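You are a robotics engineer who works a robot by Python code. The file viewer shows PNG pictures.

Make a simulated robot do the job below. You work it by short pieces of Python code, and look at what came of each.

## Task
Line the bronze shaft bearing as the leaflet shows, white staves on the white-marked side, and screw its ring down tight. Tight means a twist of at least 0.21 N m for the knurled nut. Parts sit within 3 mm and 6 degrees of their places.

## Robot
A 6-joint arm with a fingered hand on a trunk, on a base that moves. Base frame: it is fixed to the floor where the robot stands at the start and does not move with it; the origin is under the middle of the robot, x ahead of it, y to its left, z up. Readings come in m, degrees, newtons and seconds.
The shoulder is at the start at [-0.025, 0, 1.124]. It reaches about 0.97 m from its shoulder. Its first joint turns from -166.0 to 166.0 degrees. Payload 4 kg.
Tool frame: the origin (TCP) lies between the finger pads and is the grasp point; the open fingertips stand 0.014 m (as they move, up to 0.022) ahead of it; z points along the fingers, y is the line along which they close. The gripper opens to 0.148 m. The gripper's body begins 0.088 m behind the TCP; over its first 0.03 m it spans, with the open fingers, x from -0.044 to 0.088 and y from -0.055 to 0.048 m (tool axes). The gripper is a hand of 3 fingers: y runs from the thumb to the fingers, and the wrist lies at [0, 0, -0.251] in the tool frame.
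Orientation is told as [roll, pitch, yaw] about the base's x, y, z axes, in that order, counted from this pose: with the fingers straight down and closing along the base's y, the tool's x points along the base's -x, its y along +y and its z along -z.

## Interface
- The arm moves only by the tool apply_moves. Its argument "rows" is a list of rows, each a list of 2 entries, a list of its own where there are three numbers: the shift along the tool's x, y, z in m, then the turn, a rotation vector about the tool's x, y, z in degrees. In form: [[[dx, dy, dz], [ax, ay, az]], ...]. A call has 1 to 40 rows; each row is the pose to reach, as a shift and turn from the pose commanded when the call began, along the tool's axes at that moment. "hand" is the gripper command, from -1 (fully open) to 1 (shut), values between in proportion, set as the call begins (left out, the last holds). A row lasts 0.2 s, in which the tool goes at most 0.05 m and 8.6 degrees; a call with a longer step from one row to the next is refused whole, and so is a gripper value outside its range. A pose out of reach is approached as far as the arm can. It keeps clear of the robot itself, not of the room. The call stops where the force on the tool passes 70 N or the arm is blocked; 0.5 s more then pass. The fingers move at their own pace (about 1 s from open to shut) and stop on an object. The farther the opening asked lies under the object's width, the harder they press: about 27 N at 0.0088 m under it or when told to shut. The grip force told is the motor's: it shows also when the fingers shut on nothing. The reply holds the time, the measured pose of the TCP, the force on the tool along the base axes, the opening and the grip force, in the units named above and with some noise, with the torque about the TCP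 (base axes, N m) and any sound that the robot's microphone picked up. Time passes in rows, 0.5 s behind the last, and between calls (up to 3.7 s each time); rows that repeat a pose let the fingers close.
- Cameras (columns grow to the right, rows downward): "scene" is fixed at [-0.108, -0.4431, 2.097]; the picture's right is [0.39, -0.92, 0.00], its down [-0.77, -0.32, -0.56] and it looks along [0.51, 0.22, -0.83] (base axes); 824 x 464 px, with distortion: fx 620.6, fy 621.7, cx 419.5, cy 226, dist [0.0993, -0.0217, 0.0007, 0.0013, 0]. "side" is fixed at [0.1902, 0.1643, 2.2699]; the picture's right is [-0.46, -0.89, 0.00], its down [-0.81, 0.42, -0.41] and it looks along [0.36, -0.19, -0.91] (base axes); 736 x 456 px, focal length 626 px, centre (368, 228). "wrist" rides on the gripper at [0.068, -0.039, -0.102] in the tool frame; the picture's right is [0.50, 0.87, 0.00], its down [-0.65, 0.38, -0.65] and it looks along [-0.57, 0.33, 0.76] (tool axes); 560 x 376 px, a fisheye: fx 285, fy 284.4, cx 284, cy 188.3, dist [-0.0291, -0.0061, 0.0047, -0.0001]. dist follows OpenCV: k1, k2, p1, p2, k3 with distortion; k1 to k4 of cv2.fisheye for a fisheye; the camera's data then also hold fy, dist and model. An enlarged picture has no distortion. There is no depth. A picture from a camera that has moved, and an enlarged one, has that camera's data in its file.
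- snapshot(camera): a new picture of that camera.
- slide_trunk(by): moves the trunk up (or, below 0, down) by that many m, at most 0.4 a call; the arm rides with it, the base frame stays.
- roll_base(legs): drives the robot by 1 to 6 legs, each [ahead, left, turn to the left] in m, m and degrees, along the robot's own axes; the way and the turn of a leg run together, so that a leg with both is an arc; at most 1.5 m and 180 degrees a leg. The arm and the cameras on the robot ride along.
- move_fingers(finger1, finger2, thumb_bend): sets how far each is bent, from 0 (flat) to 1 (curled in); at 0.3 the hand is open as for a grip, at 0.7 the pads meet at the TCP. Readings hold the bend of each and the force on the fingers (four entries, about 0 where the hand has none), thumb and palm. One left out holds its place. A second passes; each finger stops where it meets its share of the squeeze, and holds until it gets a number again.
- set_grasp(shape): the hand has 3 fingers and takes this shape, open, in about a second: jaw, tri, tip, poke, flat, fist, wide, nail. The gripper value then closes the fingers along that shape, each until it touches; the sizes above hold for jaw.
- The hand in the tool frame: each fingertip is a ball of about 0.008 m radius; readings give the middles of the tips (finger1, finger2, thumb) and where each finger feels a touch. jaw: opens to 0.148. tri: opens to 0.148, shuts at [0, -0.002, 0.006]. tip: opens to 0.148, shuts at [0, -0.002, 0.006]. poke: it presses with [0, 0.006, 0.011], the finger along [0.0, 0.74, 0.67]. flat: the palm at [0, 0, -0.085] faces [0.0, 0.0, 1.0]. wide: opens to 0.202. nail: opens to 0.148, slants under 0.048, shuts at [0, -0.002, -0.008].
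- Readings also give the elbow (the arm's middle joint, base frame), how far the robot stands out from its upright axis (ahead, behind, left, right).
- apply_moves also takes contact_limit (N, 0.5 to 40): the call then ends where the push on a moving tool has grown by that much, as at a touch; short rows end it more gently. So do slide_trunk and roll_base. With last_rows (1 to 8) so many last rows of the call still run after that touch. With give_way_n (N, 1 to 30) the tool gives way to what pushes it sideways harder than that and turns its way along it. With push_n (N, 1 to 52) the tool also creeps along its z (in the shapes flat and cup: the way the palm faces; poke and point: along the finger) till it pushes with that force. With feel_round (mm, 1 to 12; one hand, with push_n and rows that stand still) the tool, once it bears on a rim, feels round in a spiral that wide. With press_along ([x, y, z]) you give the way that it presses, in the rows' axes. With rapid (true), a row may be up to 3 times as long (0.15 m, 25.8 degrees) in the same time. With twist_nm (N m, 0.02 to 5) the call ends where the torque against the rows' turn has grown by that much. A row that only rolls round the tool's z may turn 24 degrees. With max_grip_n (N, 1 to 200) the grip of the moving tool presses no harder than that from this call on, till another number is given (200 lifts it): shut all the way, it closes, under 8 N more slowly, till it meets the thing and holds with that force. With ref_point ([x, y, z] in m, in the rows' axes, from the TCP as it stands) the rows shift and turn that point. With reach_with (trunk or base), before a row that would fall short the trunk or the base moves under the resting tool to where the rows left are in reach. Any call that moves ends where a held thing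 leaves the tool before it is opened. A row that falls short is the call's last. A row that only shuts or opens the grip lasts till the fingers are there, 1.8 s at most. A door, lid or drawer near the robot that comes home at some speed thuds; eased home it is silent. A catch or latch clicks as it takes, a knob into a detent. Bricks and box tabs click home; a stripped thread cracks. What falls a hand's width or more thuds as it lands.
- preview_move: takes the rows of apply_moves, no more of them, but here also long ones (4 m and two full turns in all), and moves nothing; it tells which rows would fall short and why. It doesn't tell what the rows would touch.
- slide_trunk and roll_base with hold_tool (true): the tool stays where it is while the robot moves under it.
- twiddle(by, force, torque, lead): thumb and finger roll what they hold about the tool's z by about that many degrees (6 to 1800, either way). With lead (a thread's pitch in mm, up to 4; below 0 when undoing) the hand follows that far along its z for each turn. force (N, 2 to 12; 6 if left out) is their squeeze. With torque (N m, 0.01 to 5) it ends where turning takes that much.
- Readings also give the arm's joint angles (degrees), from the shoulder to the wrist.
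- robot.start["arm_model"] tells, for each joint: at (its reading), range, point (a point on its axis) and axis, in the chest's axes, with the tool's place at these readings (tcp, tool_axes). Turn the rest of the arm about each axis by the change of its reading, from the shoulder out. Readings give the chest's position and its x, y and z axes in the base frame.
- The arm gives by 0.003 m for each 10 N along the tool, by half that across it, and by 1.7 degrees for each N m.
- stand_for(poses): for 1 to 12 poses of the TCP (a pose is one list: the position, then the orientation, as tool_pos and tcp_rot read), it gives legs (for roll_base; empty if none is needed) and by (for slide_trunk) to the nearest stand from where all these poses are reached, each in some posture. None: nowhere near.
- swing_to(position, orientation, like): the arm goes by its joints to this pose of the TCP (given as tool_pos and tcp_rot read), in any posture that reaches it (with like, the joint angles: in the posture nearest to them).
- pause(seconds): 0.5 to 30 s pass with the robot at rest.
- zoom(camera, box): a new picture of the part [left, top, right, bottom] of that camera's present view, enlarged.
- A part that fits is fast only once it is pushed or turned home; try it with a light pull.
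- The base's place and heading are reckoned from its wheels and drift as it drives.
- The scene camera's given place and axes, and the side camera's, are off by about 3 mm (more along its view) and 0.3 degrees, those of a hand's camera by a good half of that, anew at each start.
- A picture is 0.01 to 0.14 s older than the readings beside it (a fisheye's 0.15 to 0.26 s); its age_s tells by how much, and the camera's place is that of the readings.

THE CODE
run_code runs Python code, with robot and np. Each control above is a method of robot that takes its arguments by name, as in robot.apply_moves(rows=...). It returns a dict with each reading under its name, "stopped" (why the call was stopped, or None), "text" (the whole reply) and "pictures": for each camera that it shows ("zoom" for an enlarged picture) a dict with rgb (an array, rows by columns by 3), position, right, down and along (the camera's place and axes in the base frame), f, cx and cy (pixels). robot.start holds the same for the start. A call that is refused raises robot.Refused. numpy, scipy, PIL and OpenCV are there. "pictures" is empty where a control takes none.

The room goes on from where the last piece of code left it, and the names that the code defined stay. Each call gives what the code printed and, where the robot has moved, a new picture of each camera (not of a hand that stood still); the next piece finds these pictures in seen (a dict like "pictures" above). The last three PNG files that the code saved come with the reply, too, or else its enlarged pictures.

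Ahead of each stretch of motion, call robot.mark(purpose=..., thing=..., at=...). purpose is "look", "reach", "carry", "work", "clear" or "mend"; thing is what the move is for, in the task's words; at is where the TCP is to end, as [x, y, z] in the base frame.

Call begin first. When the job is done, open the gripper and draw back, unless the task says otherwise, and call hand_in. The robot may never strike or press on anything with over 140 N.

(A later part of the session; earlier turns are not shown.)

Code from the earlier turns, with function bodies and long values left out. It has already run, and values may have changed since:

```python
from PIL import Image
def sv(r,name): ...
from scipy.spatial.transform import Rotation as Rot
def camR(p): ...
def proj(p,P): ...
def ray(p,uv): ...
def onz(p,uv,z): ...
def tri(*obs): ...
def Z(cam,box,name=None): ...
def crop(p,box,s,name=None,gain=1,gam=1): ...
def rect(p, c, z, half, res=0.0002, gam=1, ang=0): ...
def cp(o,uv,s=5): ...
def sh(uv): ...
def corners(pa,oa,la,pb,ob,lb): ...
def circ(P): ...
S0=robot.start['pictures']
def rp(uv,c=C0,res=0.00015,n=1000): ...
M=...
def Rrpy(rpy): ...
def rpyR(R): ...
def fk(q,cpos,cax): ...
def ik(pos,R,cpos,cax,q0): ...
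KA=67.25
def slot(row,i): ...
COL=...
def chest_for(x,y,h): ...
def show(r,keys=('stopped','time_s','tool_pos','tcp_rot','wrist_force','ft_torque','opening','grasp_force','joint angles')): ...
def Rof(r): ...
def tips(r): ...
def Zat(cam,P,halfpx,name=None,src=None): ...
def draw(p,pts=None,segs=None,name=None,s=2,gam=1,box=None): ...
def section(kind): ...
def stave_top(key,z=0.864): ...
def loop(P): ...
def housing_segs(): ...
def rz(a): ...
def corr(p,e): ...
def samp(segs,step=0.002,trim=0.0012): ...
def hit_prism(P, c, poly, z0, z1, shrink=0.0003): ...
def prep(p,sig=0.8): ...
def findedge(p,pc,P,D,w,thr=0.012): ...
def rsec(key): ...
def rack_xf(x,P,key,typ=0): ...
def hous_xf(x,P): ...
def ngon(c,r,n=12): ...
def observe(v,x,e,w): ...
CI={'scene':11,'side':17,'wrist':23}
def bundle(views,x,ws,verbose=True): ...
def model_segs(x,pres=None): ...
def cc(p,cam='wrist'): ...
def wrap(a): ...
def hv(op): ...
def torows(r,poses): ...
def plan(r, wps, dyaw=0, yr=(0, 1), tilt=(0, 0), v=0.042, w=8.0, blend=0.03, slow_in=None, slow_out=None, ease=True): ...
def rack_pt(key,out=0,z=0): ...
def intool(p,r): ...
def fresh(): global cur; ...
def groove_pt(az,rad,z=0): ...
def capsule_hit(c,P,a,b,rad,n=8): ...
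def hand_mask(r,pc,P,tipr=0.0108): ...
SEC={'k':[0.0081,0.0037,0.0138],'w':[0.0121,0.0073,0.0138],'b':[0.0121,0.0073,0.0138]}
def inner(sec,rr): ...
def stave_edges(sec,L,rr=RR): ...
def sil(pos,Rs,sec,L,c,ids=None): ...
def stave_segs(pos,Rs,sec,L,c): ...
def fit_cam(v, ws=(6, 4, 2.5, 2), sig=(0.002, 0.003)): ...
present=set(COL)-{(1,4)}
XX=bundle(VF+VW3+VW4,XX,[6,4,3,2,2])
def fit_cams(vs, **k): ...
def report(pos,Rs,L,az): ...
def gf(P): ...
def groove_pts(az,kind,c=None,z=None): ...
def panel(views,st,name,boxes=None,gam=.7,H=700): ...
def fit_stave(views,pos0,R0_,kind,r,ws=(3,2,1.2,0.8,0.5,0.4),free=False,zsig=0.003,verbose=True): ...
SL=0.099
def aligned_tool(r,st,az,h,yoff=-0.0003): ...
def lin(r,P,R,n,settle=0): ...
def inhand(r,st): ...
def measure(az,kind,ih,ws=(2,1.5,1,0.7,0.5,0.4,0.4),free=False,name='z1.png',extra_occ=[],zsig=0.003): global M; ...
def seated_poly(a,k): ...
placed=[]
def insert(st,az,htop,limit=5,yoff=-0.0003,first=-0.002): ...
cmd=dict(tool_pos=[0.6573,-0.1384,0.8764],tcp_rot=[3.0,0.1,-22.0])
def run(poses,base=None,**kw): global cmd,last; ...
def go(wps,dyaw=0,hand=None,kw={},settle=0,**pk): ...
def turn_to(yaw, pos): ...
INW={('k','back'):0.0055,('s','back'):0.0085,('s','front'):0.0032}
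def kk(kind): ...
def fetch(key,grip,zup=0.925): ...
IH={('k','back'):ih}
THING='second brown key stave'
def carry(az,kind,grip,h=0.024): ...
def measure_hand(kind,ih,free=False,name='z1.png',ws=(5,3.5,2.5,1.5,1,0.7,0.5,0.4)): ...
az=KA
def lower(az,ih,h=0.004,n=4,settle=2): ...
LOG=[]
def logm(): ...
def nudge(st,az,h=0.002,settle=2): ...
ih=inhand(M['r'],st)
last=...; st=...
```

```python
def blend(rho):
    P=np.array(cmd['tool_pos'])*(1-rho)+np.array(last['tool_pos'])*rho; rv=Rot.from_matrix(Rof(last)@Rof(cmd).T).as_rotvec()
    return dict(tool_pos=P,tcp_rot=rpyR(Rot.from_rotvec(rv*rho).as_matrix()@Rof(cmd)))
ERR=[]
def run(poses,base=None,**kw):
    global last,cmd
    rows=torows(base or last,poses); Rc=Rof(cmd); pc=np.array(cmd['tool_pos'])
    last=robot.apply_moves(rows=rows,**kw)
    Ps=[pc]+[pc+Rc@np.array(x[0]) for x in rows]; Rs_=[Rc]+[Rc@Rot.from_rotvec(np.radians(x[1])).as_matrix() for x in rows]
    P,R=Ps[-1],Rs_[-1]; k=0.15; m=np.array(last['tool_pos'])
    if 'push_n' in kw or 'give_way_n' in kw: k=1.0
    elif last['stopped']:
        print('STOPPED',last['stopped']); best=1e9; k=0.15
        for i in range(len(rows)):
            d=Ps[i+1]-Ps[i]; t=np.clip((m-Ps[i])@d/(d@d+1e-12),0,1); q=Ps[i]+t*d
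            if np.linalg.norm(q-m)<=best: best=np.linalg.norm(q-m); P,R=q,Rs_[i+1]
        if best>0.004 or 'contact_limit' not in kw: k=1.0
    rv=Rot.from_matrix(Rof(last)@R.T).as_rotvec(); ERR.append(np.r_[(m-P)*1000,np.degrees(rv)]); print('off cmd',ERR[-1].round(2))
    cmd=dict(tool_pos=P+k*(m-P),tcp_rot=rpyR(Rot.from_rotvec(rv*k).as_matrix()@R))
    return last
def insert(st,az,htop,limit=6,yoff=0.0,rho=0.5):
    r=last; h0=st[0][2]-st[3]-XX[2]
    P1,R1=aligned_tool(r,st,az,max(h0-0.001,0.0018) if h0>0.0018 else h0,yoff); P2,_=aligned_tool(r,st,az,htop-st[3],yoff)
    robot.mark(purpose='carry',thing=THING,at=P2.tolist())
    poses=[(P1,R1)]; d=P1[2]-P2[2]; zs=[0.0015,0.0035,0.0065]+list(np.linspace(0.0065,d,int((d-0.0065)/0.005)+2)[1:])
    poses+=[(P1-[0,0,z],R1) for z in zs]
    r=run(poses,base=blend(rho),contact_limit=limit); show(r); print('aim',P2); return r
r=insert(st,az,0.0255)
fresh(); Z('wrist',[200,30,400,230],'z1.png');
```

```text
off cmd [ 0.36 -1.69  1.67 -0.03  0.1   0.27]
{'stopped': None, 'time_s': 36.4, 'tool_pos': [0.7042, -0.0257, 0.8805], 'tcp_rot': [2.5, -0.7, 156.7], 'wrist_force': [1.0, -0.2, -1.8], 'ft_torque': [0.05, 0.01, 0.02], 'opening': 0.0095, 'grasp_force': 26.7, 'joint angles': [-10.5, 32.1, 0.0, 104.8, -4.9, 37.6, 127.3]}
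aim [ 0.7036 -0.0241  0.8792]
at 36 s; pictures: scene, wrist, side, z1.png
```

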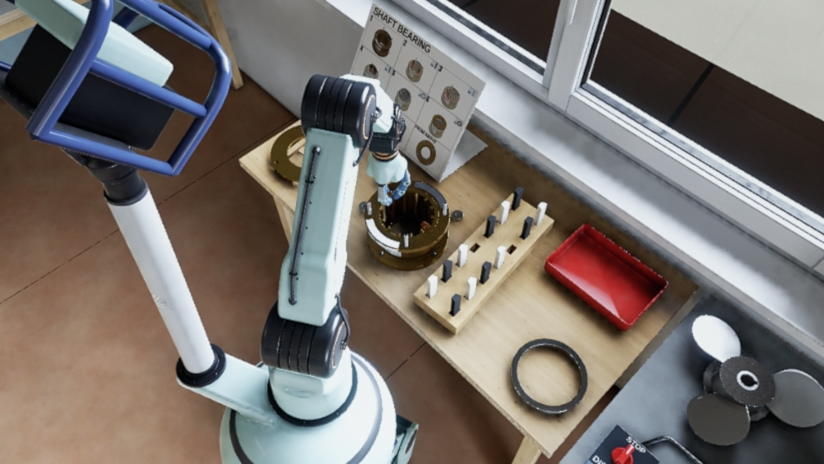

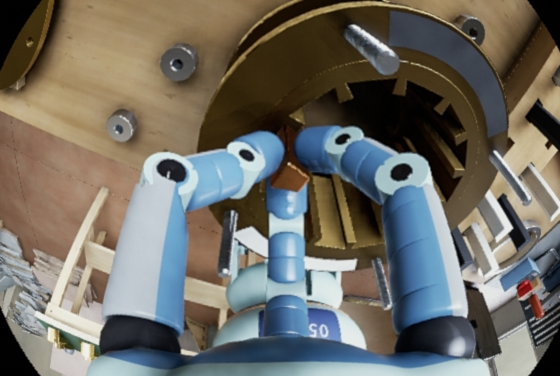

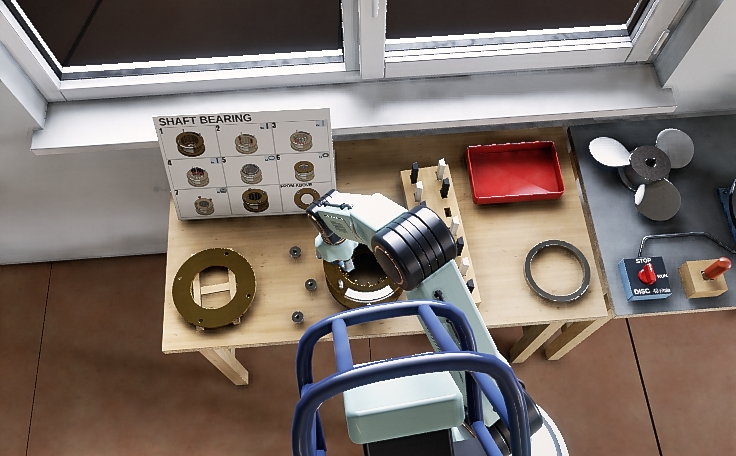

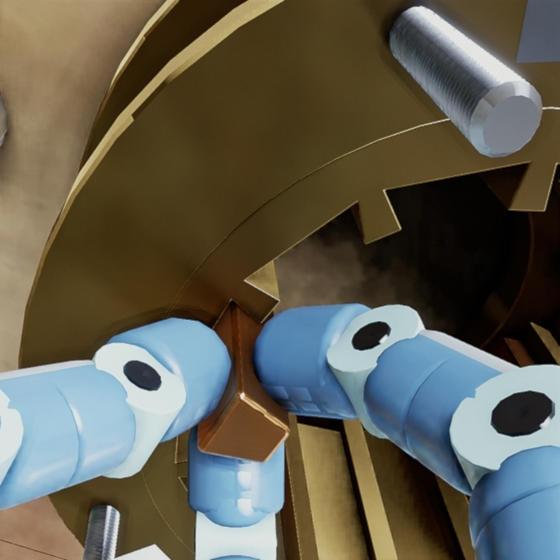

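```python
off=np.array([0.00031,0.00058,0.0013])
XX[0:3]-=off; XX[4:7]-=off
for c in ('scene','side'): XX[CI[c]:CI[c]+3]-=camR(S0[c])@off
XX[23:26]+=[-0.00058,-0.00014,-0.00012]
def fetch(key,grip,zup=0.925):
    kind=COL[key]; g=rack_pt(key,-INW[kk(kind),grip],-0.0025); p0=np.array(cmd['tool_pos']); yaw=XX[7]+(0 if grip=='back' else 180)
    robot.mark(purpose='reach',thing=THING,at=g.tolist())
    r=go([[p0[0],p0[1],zup+0.014],[g[0],g[1],zup],g],dyaw=turn_to(yaw,g),hand=hv(0.036),yr=(0.17,0.85),blend=[0.014,0.025],slow_out=0.006,slow_in=0.005)
    if r['stopped']: return r
    r=run([(np.array(cmd['tool_pos']),Rof(cmd))],base=cmd,hand=1); show(r); print(g,r['fingertips'],r.get('touch'),r['finger forces']); present.discard(key); return r
present.discard((0,3)); placed.append((KA,'k'))
IH['s','front']=(np.array([0,0.0032,-0.0065]),np.diag([-1.,1,-1])); IH['s','back']=(np.array([0,-0.0085,-0.0065]),np.diag([1.,-1,-1]))
THING='white stave 1'
r=fetch((0,2),'front')
fresh(); Z('wrist',[200,30,400,230],'z3.png'); Zat('side',groove_pt(0,0,0.01),50,'z1.png');
```

```text
off cmd [-1.29 -0.6   0.3  -0.03 -0.09  0.07]
off cmd [-1.6  -0.01  0.05  0.26 -0.17 -0.04]
{'stopped': None, 'time_s': 41.0, 'tool_pos': [0.6361, -0.2441, 0.8638], 'tcp_rot': [-0.3, 0.1, 161.7], 'wrist_force': [-0.7, 2.0, 0.1], 'ft_torque': [0.06, -0.02, -0.03], 'opening': 0.0172, 'grasp_force': 26.9, 'joint angles': [18.4, 28.6, 0.0, 117.0, 5.6, 27.1, 84.7]}
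[ 0.6379 -0.244   0.8637] [[0.0038, 0.0082, 0.0006], [-0.009, 0.0067, 0.0027], [0.0005, -0.0141, 0.0047]] [[0.0011, 0.0042, 0.0024], [-0.004, 0.0051, 0.0027], [0.0001, -0.0106, 0.0052]] [19.8, 18.6, 0.0, 0.0, 27.1, 0.0]
at 41 s; pictures: scene, wrist, side, z3.png, z1.png
```

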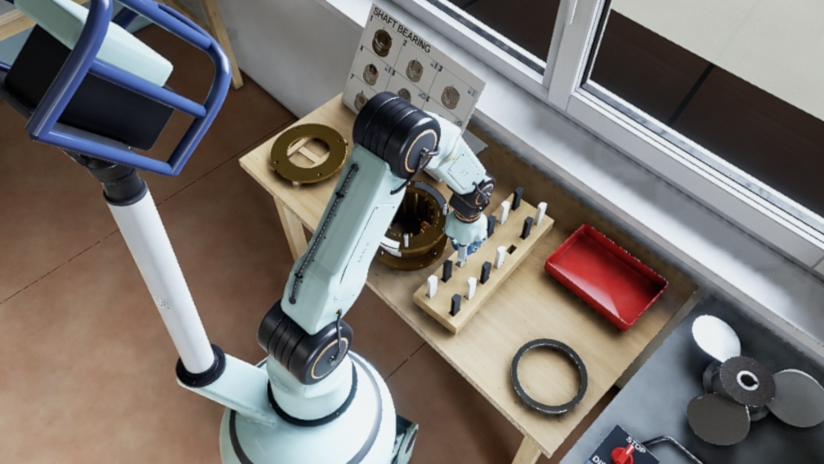

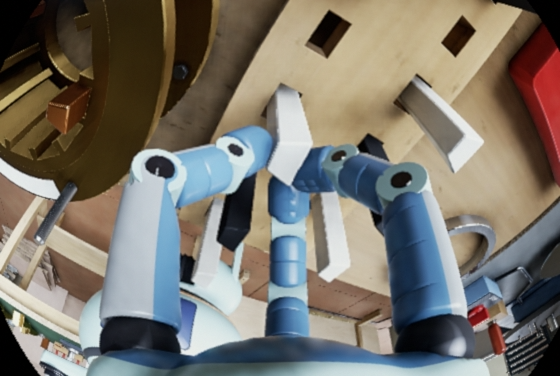

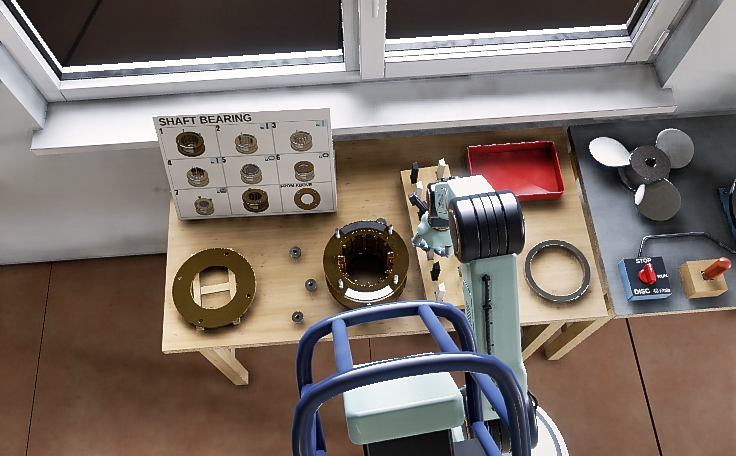

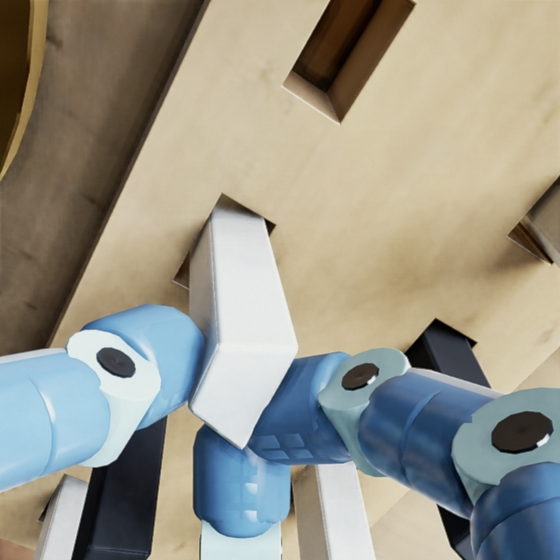

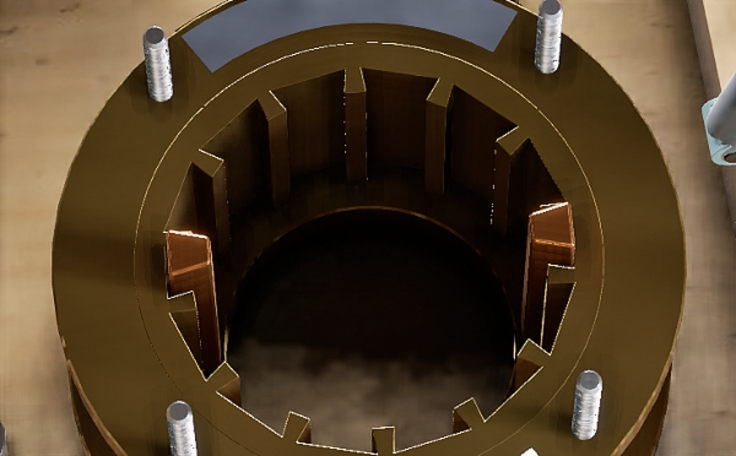

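```python
p0=np.array(cmd['tool_pos'])
robot.mark(purpose='carry',thing=THING,at=(p0+[0,0,0.06]).tolist())
r=go([p0+[0,0,0.06]],slow_out=0.008,slow_in=0.015); show(r); print(r['fingertips'],r.get('touch'),r['finger forces'])
SEC['w']=SEC['b']=[0.0121,0.0073,0.0134]
Z('wrist',[200,30,400,230],'z3.png'); Zat('scene',p0,50,'z2.png')
ih=measure_hand('w',(np.array([0,0.0032,-0.0065]),np.diag([-1.,1,-1])),free=False)
```

```text
off cmd [-0.76  0.59  0.55 -0.    0.    0.17]
{'stopped': None, 'time_s': 42.3, 'tool_pos': [0.6367, -0.2435, 0.9243], 'tcp_rot': [0.0, 0.0, 161.9], 'wrist_force': [-0.4, 0.0, -0.5], 'ft_torque': [-0.02, 0.02, -0.01], 'opening': 0.0163, 'grasp_force': 26.9, 'joint angles': [18.6, 21.1, 0.0, 116.6, 4.3, 35.0, 85.9]}
[[0.0041, 0.0102, 0.0019], [-0.0058, -0.0028, 0.0005], [-0.0002, -0.0126, 0.0043]] [[0.0042, 0.0048, 0.0027], [-0.0013, -0.0041, 0.0038], [-0.0004, -0.0086, 0.0043]] [28.4, 14.8, 0.0, 0.0, 25.6, 0.1]
stave fit [(92, 0.04), (45, 0.05)] []
in hand [10.   2.6 -2.6] bottom [ 3.9 -0.9 96.1] rot change [ 2.1 -3.5 -5.4] [0.0121 0.0073 0.0134] 0.09899997013285804
at 42 s; pictures: scene, wrist, side, z3.png, z2.png, z1.png
```

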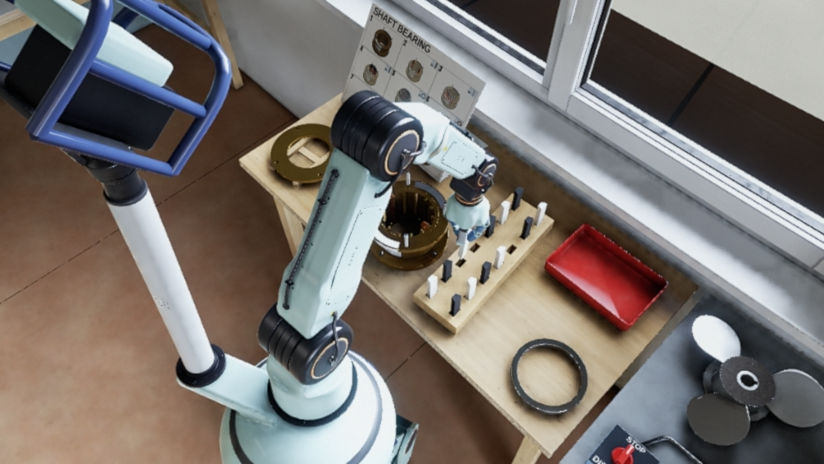

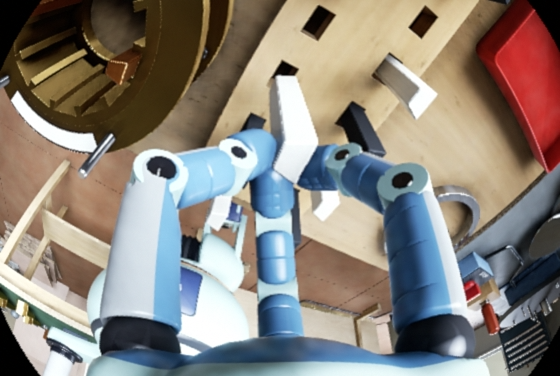

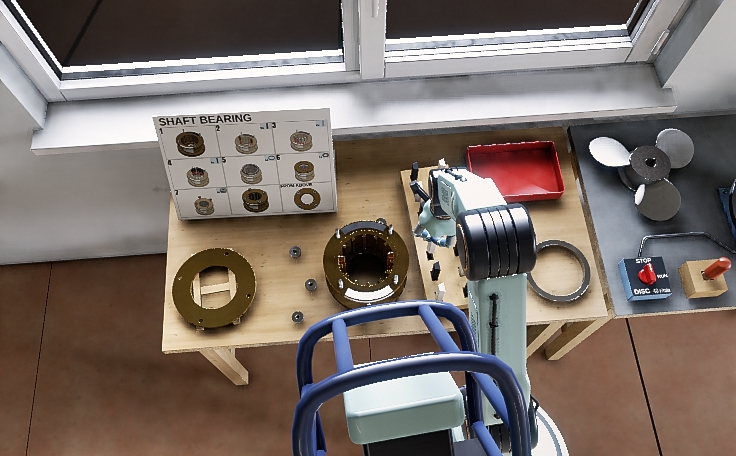

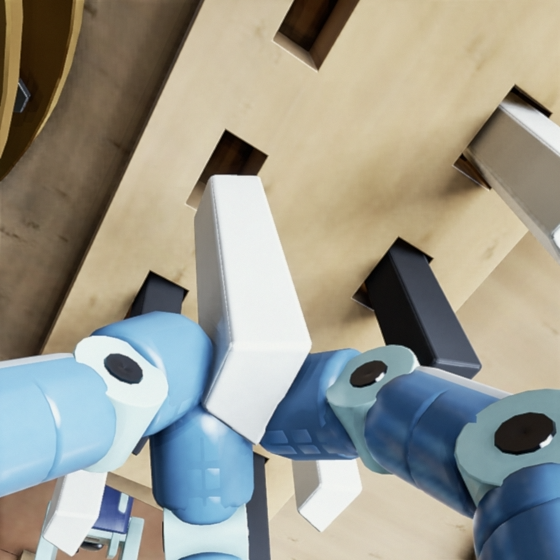

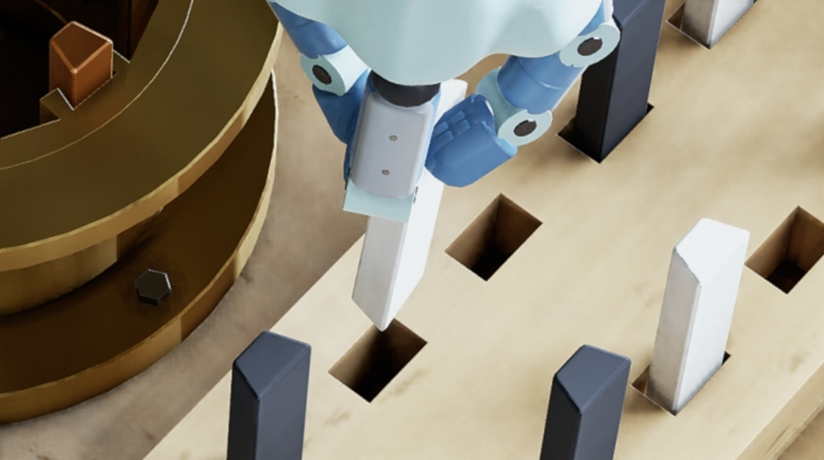

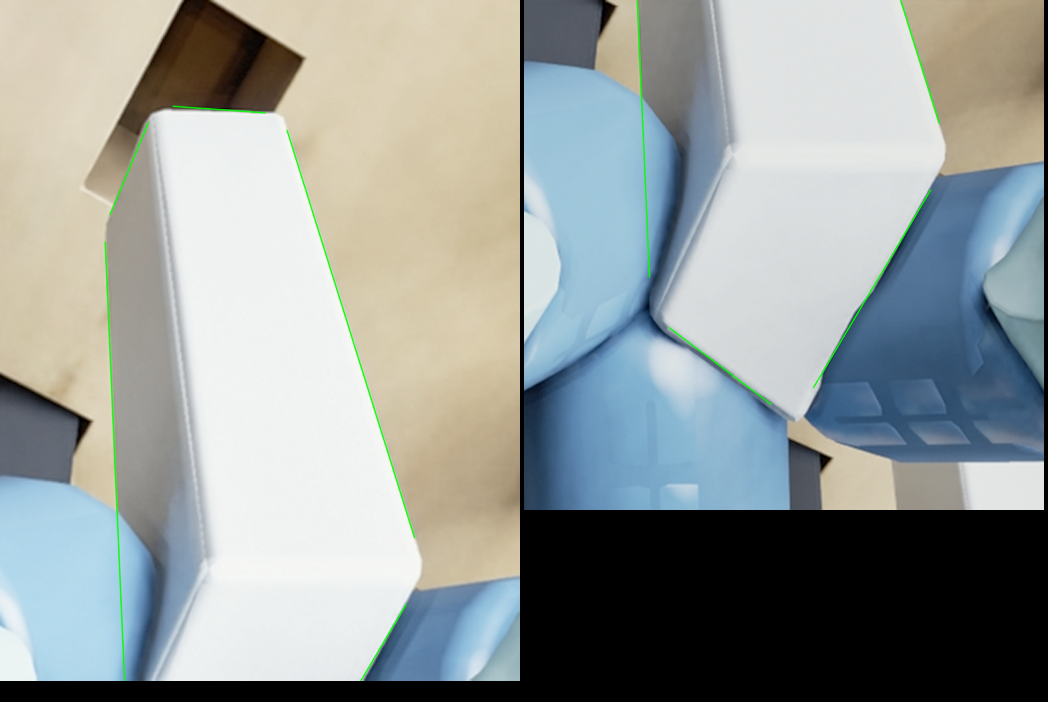

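```python
ih2=measure_hand('w',ih,free=True,ws=(1.5,1,0.7,0.5,0.4,0.3))
R=Rof(last); stw=(R@ih2[0]+last['tool_pos'],R@ih2[1],SEC['w'],SL)
Sc=Zat('scene',p0-[0,0,0.0],69); Sd=Zat('side',p0,61)
panel([(Sc,cc(Sc,'scene')),(Sd,cc(Sd,'side'))],stw,'z2.png',gam=1)
draw(cc(Sc,'scene'),segs=model_segs(XX),name='z3.png',s=1.5);
```

```text
stave fit [(92, 0.03), (48, 0.03)] []
in hand [10.3  2.5 -3. ] bottom [ 4.1 -0.9 95.4] rot change [ 0.   0.  -1.1] [0.0122 0.0069 0.0137] 0.09874362313897772
at 42 s; pictures: z1.png, z2.png, z3.png
```

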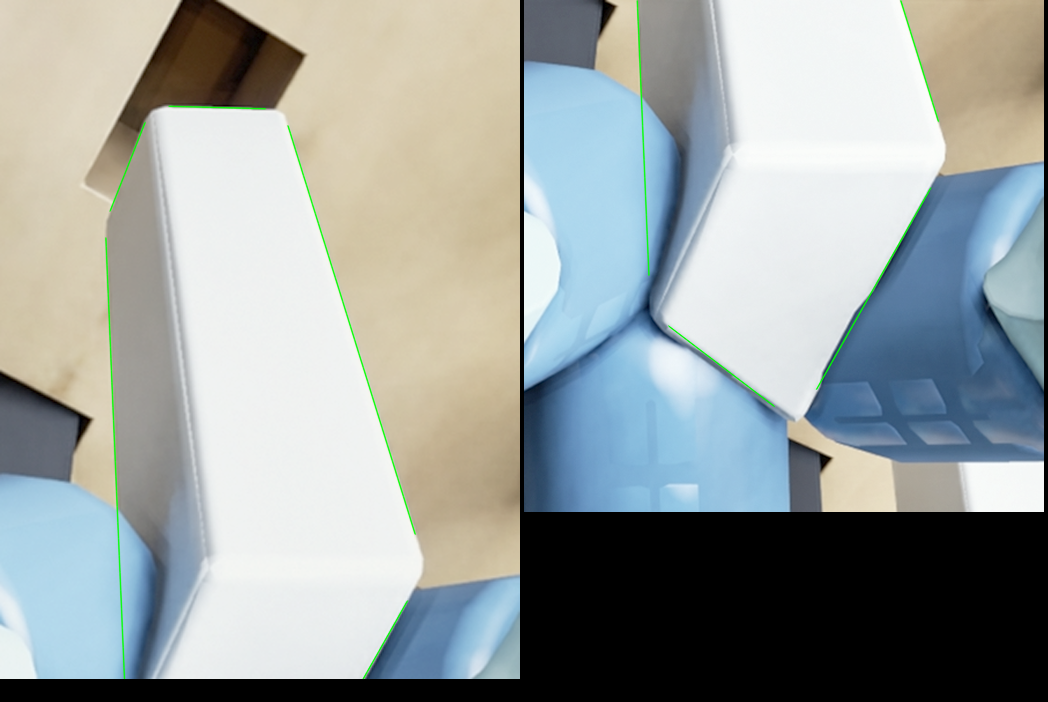

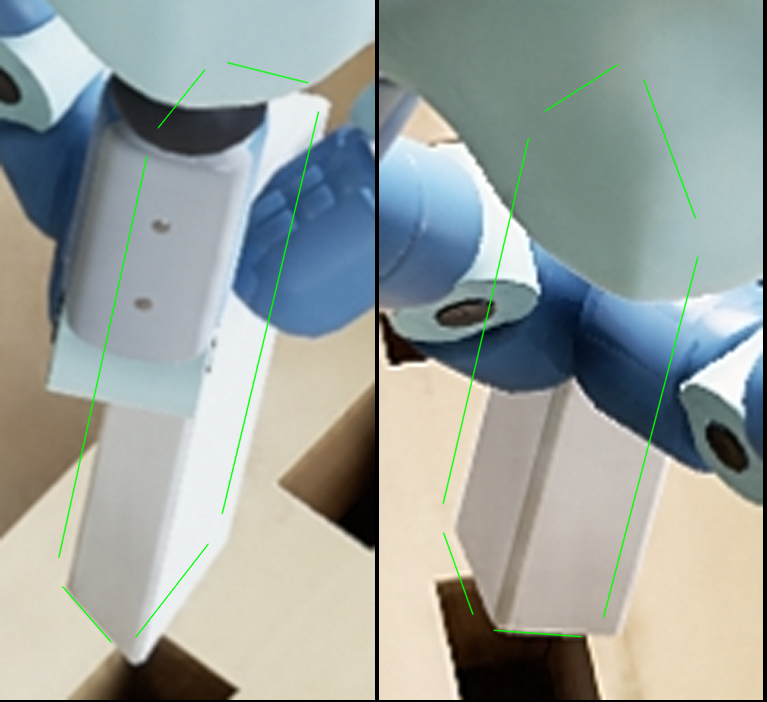

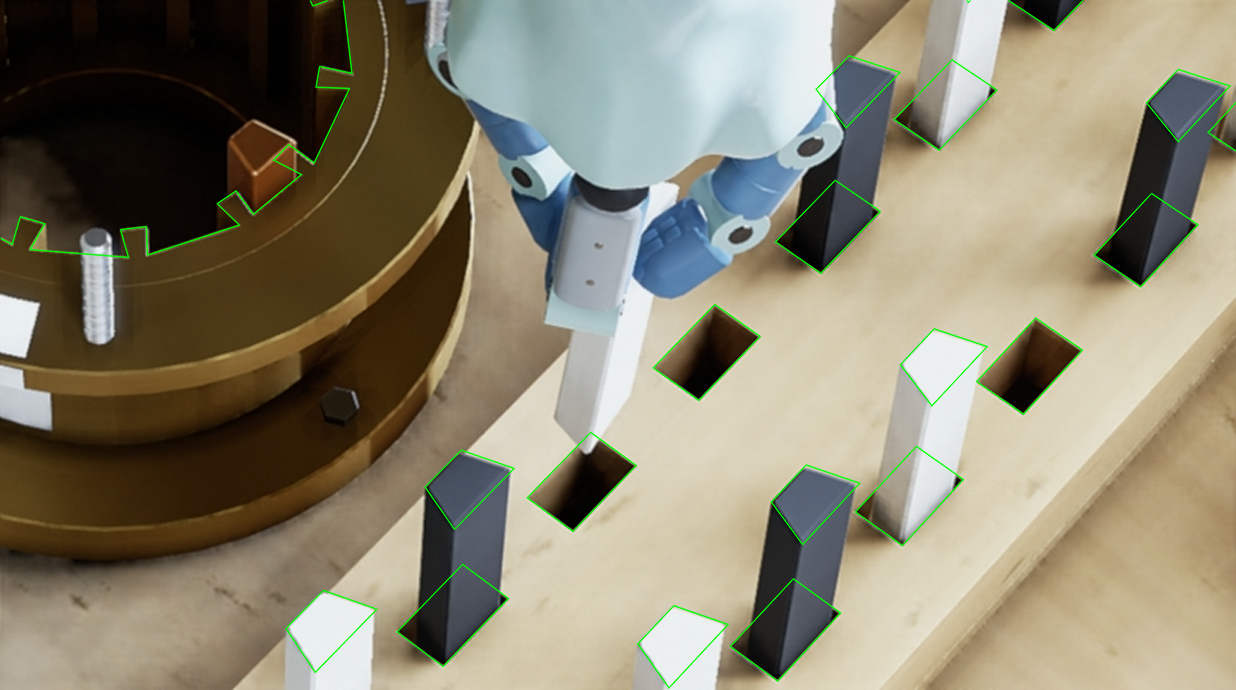

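```python
SEC['w']=SEC['b']=[0.0122,0.0069,0.0137]
key=(0,2)
Rp=rz(XX[7]+180)  # stave frame in the rack
top=rack_pt(key,0.0,0)+[0,0,-XX[10]+SL+0.003]
ihc=(ih2[0]+Rof(last).T@np.array([0.0,-0.001,0]),ih2[1])
R=Rp@ihc[1].T; P=top-R@ihc[0]
robot.mark(purpose='mend',thing=THING,at=P.tolist())
r=run(lin(cmd,P,R,4,settle=2),base=cmd); show(r); print(r['fingertips'],r.get('touch'),r['finger forces'])
def measure_rack(key,ih):
    r=last; R=Rof(r); pos0=R@ih[0]+r['tool_pos']; Rs0=R@ih[1]
    Wa=Z('wrist',[225,30,355,160]); Wh=Z('wrist',[165,0,405,240]); Wt=Z('wrist',[235,120,335,220]); c=rack_pt(key,0,-0.05)
    Sd=Zat('side',c,61); Sc=Zat('scene',c,69)
    ew=fit_cams([dict(p=Wa,cam='wrist',what='r',r=r,ws=2.5,present=present),dict(p=Wh,cam='wrist',what='r',r=r,ws=1.5,present=present)])
    ec=fit_cams([dict(p=Sc,cam='scene',what='r',r=r,present=present)],ws=(3,2)); es=fit_cams([dict(p=Sd,cam='side',what='r',r=r,present=present)],ws=(3,2))
    views=[(Wa,corr(Wa,ew)),(Wt,corr(Wt,ew)),(Sc,corr(Sc,ec)),(Sd,corr(Sd,es))]
    st=fit_stave(views,pos0,Rs0,COL[key],r,ws=(3,2,1.5,1,0.7,0.5,0.4)); panel(views,st,'z1.png',gam=1)
    g=rack_pt(key,0,-XX[10]); print('top',(Rp.T@(st[0]-g)*1000).round(2),'bottom',(Rp.T@(st[0]-st[1][:,2]*SL-g)*1000).round(2),np.degrees(Rot.from_matrix(Rp.T@st[1]).as_rotvec()).round(2))
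    draw(corr(Wa,ew),segs=model_segs(XX),name='z2.png'); return st
st=measure_rack(key,ih2); print(inhand(last,st)[0])
```

```text
STOPPED stopped in row 4: the held thing left the tool; the commanded pose is now the measured one
off cmd [-1.08 -0.17  0.29  0.4   0.15  0.73]
{'stopped': 'stopped in row 4: the held thing left the tool; the commanded pose is now the measured one', 'time_s': 43.4, 'tool_pos': [0.6312, -0.2416, 0.9069], 'tcp_rot': [1.1, 2.2, 157.9], 'wrist_force': [-0.3, -0.1, -0.6], 'ft_torque': [-0.01, 0.01, -0.01], 'opening': 0.0, 'grasp_force': 11.1, 'joint angles': [17.7, 21.7, 0.0, 119.8, 2.4, 29.1, 92.3]}
[[0.0124, -0.0016, 0.0075], [0.0011, 0.0072, 0.0027], [0.0001, -0.0059, 0.0054]] None [0.1, 0.1, 0.1, 0.0, 0.0, 0.0]
cam wrist 145 0.21 [1.14 0.97 0.18] [-0.017 -0.012  0.141]
cam scene 261 0.11 [-0.16  0.01 -0.06] [0.001 0.003 0.019]
cam side 66 0.12 [ 0.06 -0.1  -0.05] [ 0.001 -0.006 -0.002]
stave fit [(21, 0.06), (12, 0.08), (12, 0.25), (21, 0.7)] [-0.   -0.01 -0.03  0.01]
top [ -2.7   -1.12 113.53] bottom [-0.29 -3.03 14.58] [-1.11 -1.39  0.65]
[ 0.0101  0.0017 -0.003 ]
at 44 s; pictures: scene, wrist, side, z1.png, z2.png
```

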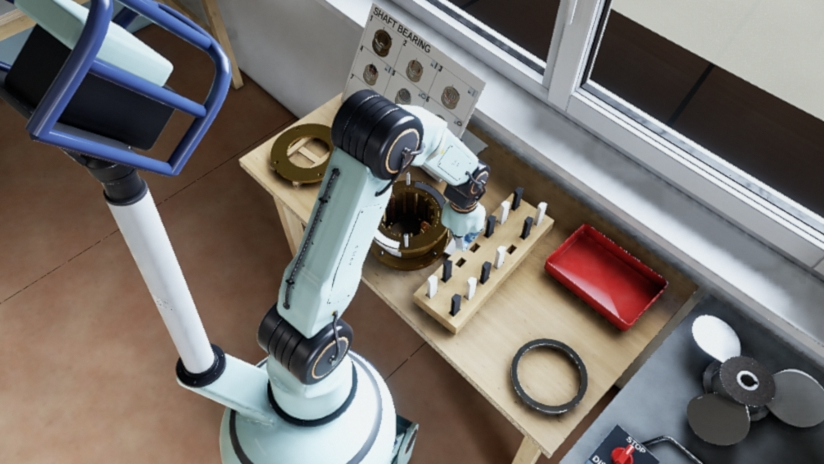

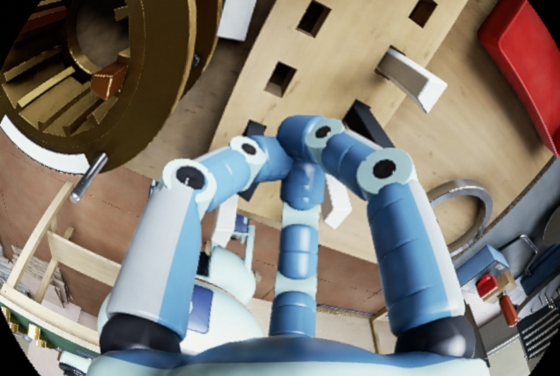

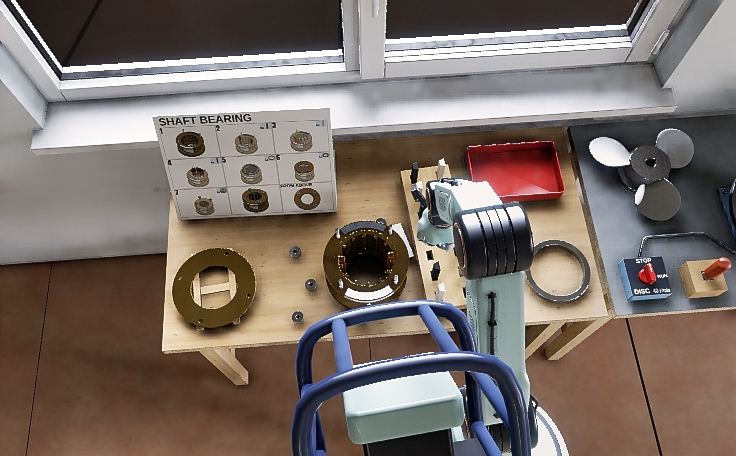

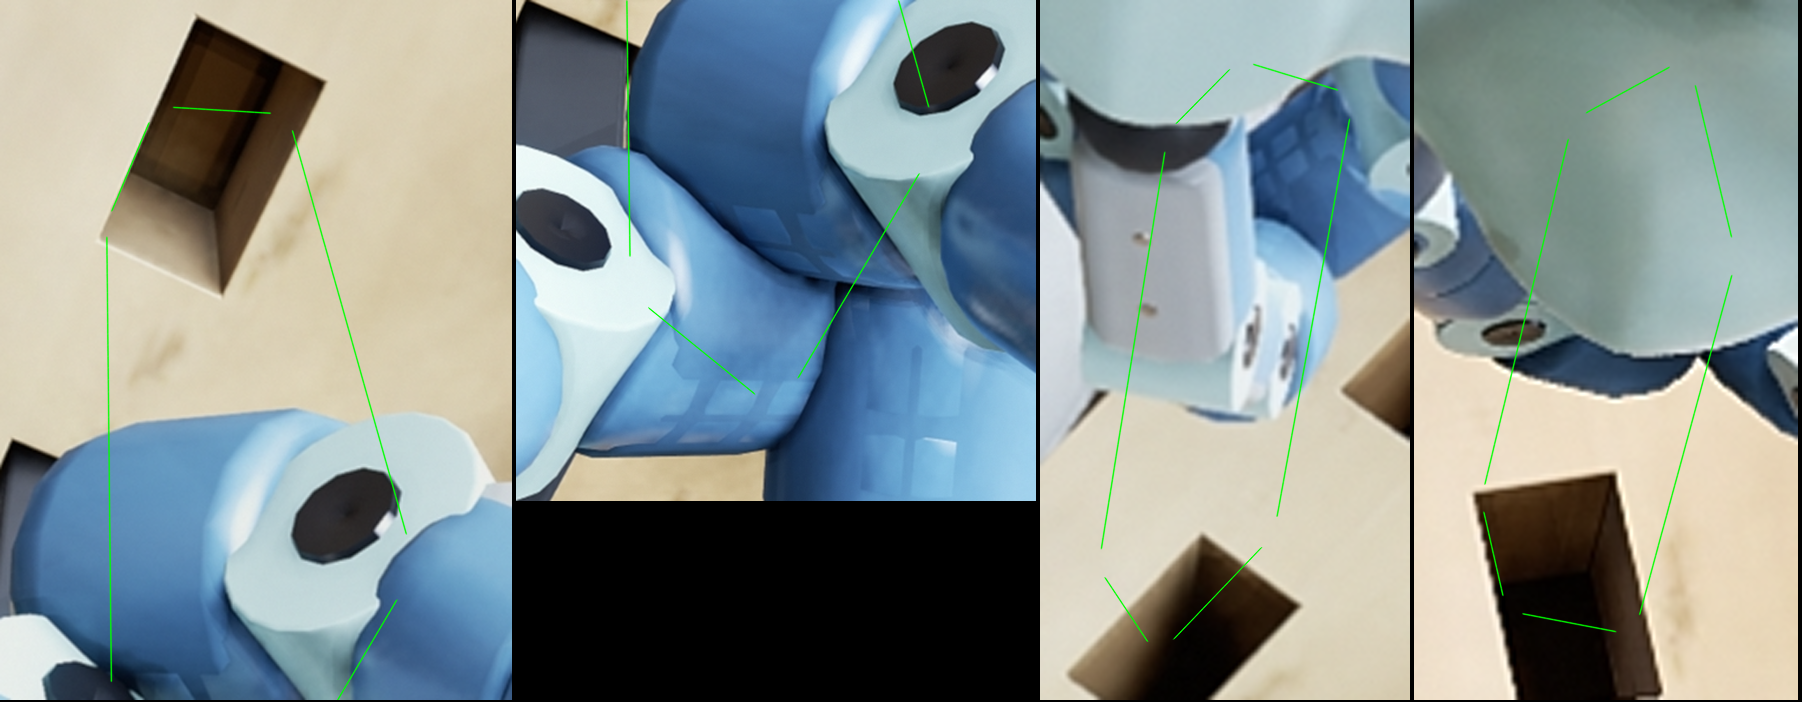

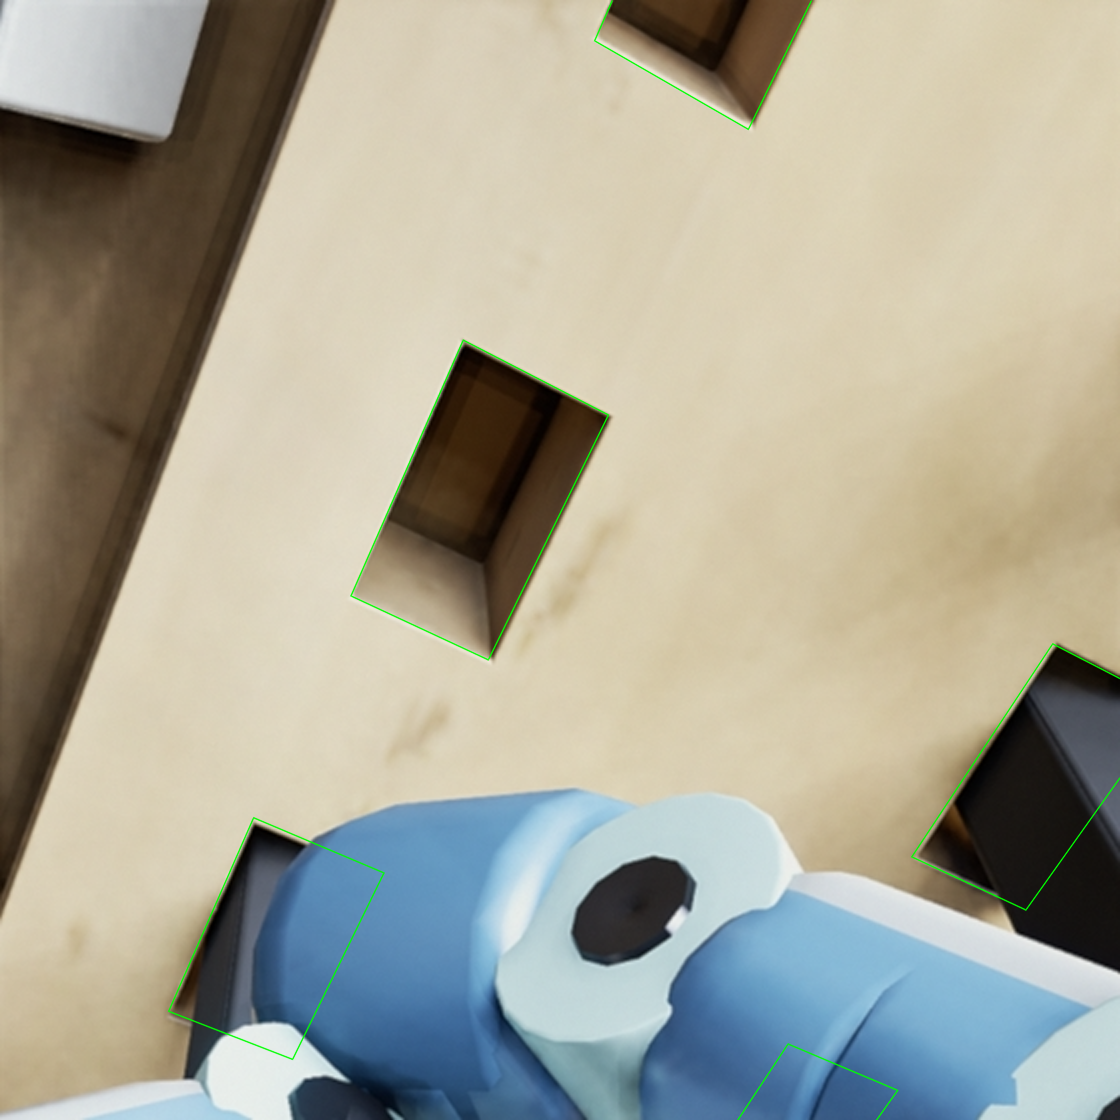

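```python
print(last['text'])
cur=seen
Ls=Z('side',[345,200,468,276],'z1.png'); Lw=Z('wrist',[170,0,300,130],'z2.png'); Lc=Z('scene',[400,190,520,258],'z3.png')
```

```text
time_s: 43.4
tool_pos: [0.6312, -0.2416, 0.9069]
tcp_rot: [1.1, 2.2, 157.9]
wrist_force: [-0.3, -0.1, -0.6]
ft_torque: [-0.01, 0.01, -0.01]
opening: 0.0
grasp_force: 11.1
shape: jaw
bend: [0.69, 0.73, 0.77]
finger forces: [0.1, 0.1, 0.1, 0.0, 0.0, 0.0]
fingertips: [[0.0124, -0.0016, 0.0075], [0.0011, 0.0072, 0.0027], [0.0001, -0.0059, 0.0054]]
joint angles: [17.7, 21.7, 0.0, 119.8, 2.4, 29.1, 92.3]
elbow: [0.4236, -0.1572, 1.4327]
joints allow a turn about the tool's z of: [80.0, -260.0]
trunk travel left (down, up): [-0.274, 0.043]
robot x, y, heading: [0.2404, -0.1038, -0.4]
stands out: [0.493, 0.279, 0.35, 0.26]
chest position: [0.1872, -0.1046, 1.1274]
chest axes: [[0.9911, -0.0061, -0.1333], [0.0062, 1.0, 0.0001], [0.1333, -0.0009, 0.9911]]
stopped in row 4: the held thing left the tool; the commanded pose is now the measured one
at 44 s; pictures: z1.png, z2.png, z3.png
```

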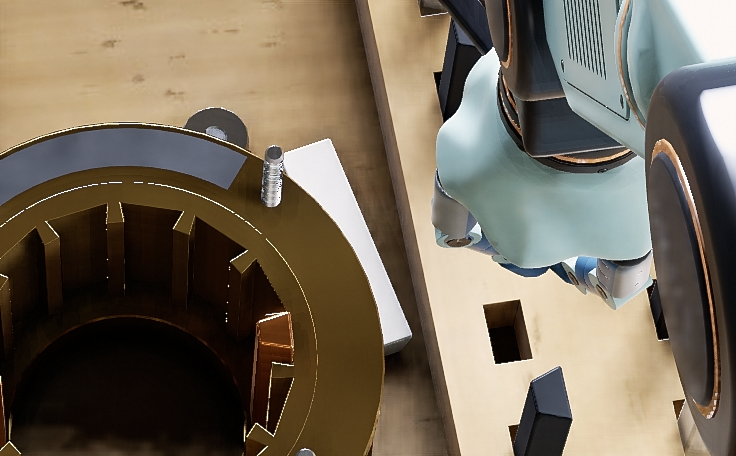

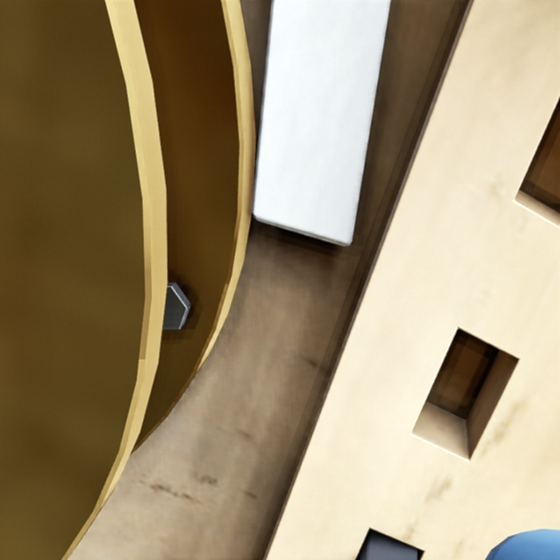

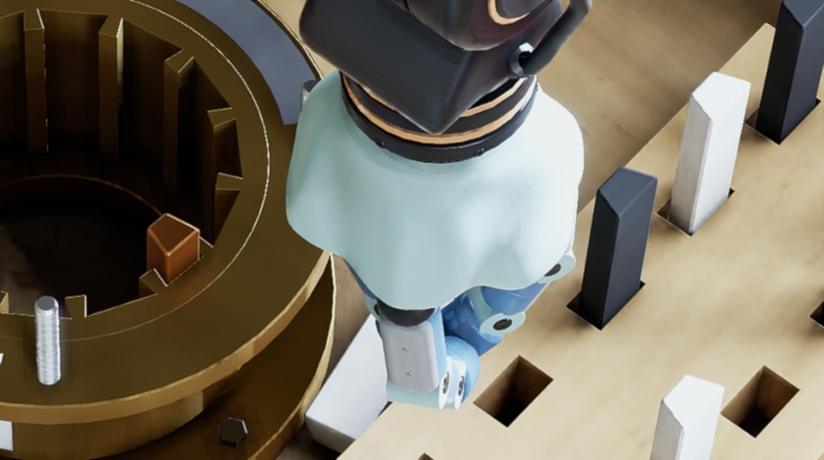

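```python
def fetch(key,grip='back',zup=0.925,force=10,dz=-0.0035):
    kind=COL[key]; g=rack_pt(key,-0.0085,dz); p0=np.array(cmd['tool_pos']); yaw=XX[7]+{'back':0,'f2':-120}[grip]
    robot.mark(purpose='reach',thing=THING,at=g.tolist())
    r=go([[p0[0],p0[1],max(zup+0.014,p0[2]+0.02)],[g[0],g[1],zup],g],dyaw=turn_to(yaw,g),hand=hv(0.036),yr=(0.17,0.85),blend=[0.014,0.025],slow_out=0.006,slow_in=0.005)
    if r['stopped']: return r
    r=run([(np.array(cmd['tool_pos']),Rof(cmd))],base=cmd,hand=1,max_grip_n=force); show(r); print(g,r['fingertips'],r.get('touch'),r['finger forces']); present.discard(key); return r
THING='white stave'
r=fetch((1,3))
fresh(); Z('wrist',[200,30,400,230],'z3.png'); Zat('scene',[0.71,-0.2,0.77],60,'z1.png');
```

```text
off cmd [ 0.68  0.4   0.4   0.09 -0.03 -0.23]
off cmd [ 0.38  0.44  0.34  0.08 -0.03 -0.19]
{'stopped': None, 'time_s': 51.7, 'tool_pos': [0.6705, -0.3224, 0.8631], 'tcp_rot': [0.1, 0.0, -18.5], 'wrist_force': [-0.1, -0.1, -0.1], 'ft_torque': [0.01, 0.02, -0.01], 'opening': 0.0137, 'grasp_force': 10.1, 'joint angles': [25.5, 34.9, 0.0, 104.1, 6.0, 34.2, -102.2]}
[ 0.67   -0.3229  0.8627] [[0.0119, 0.0075, 0.0051], [-0.0134, 0.0079, 0.0049], [0.0011, -0.0117, 0.0054]] [[0.0068, 0.0057, 0.0057], [-0.0079, 0.006, 0.0051], [-0.0004, -0.0076, 0.0062]] [7.0, 7.0, 0.0, 0.1, 6.8, 0.1]
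at 52 s; pictures: scene, wrist, side, z3.png, z1.png
```

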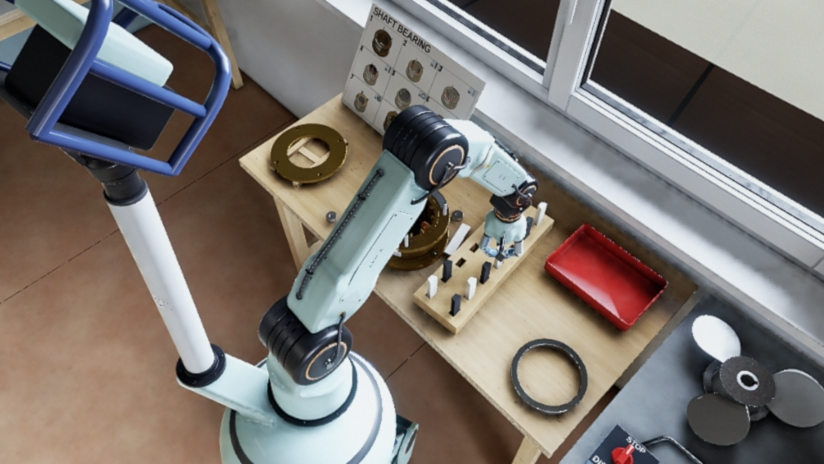

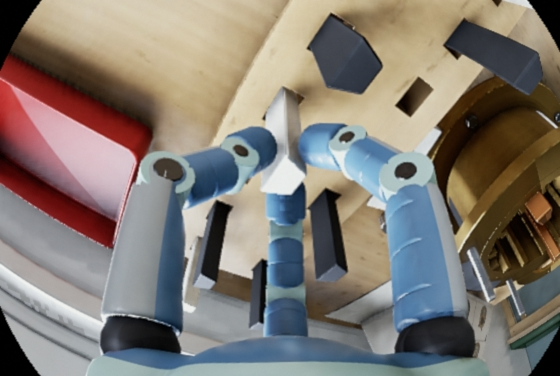

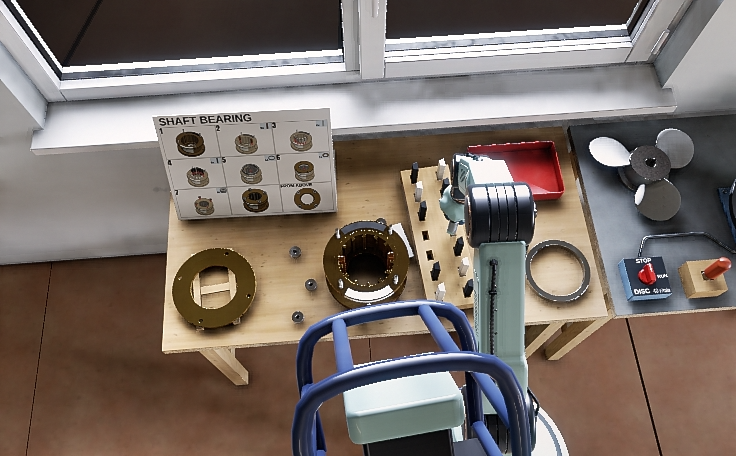

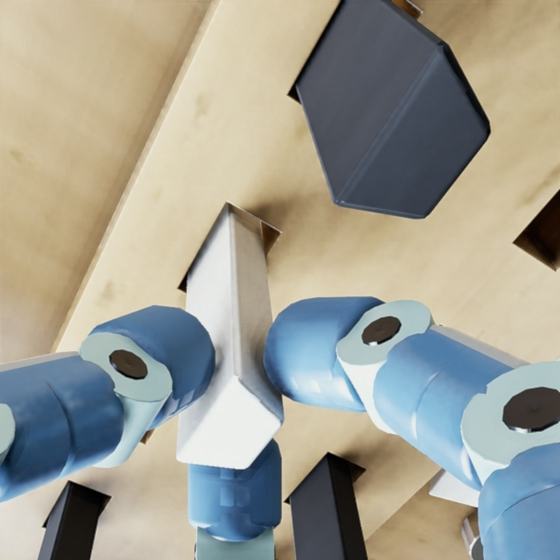

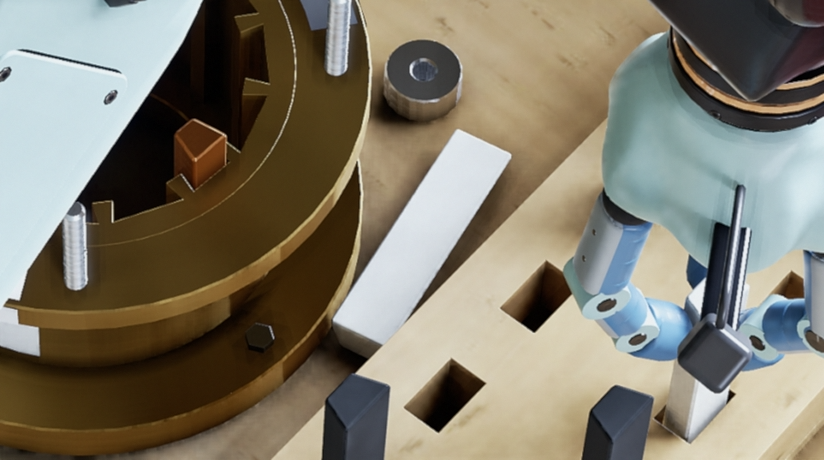

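```python
Wt0=Z('wrist',[235,120,335,220]); p0=np.array(cmd['tool_pos'])
robot.mark(purpose='carry',thing=THING,at=(p0+[0,0,0.023]).tolist())
r=go([p0+[0,0,0.023]],slow_out=0.006,slow_in=0.012); show(r); print(r['fingertips'],r.get('touch'),r['finger forces'])
Wt1=Z('wrist',[235,120,335,220]); Image.fromarray(np.hstack([Wt0['rgb'],Wt1['rgb']])).save('z2.png')
ih=measure_hand('w',(np.array([0,-0.0075,-0.0065]),np.diag([1.,-1,-1])),ws=(3,2,1.5,1,0.7,0.5,0.4))
```

```text
off cmd [ 0.42 -0.13  0.59 -0.    0.   -0.17]
{'stopped': None, 'time_s': 52.8, 'tool_pos': [0.6706, -0.3229, 0.8864], 'tcp_rot': [0.0, 0.0, -18.5], 'wrist_force': [-0.4, -0.6, -0.3], 'ft_torque': [0.0, -0.03, 0.0], 'opening': 0.0141, 'grasp_force': 9.6, 'joint angles': [25.7, 32.1, 0.0, 104.2, 5.6, 36.9, -102.0]}
[[0.0119, 0.0075, 0.0051], [-0.0134, 0.0079, 0.0049], [0.0011, -0.0117, 0.0054]] [[0.0067, 0.0055, 0.0051], [-0.0088, 0.0064, 0.0046], [0.0002, -0.0074, 0.0055]] [8.8, 8.4, 0.0, 0.0, 7.7, 0.1]
stave fit [(69, 0.05), (37, 0.03)] []
in hand [-0.1 -6.4 -7.9] bottom [ 2.4 -9.  91. ] rot change [ 1.5  1.4 -0.6] [0.0122 0.0069 0.0137] 0.09900000983596556
at 53 s; pictures: scene, wrist, side, z2.png, z1.png
```

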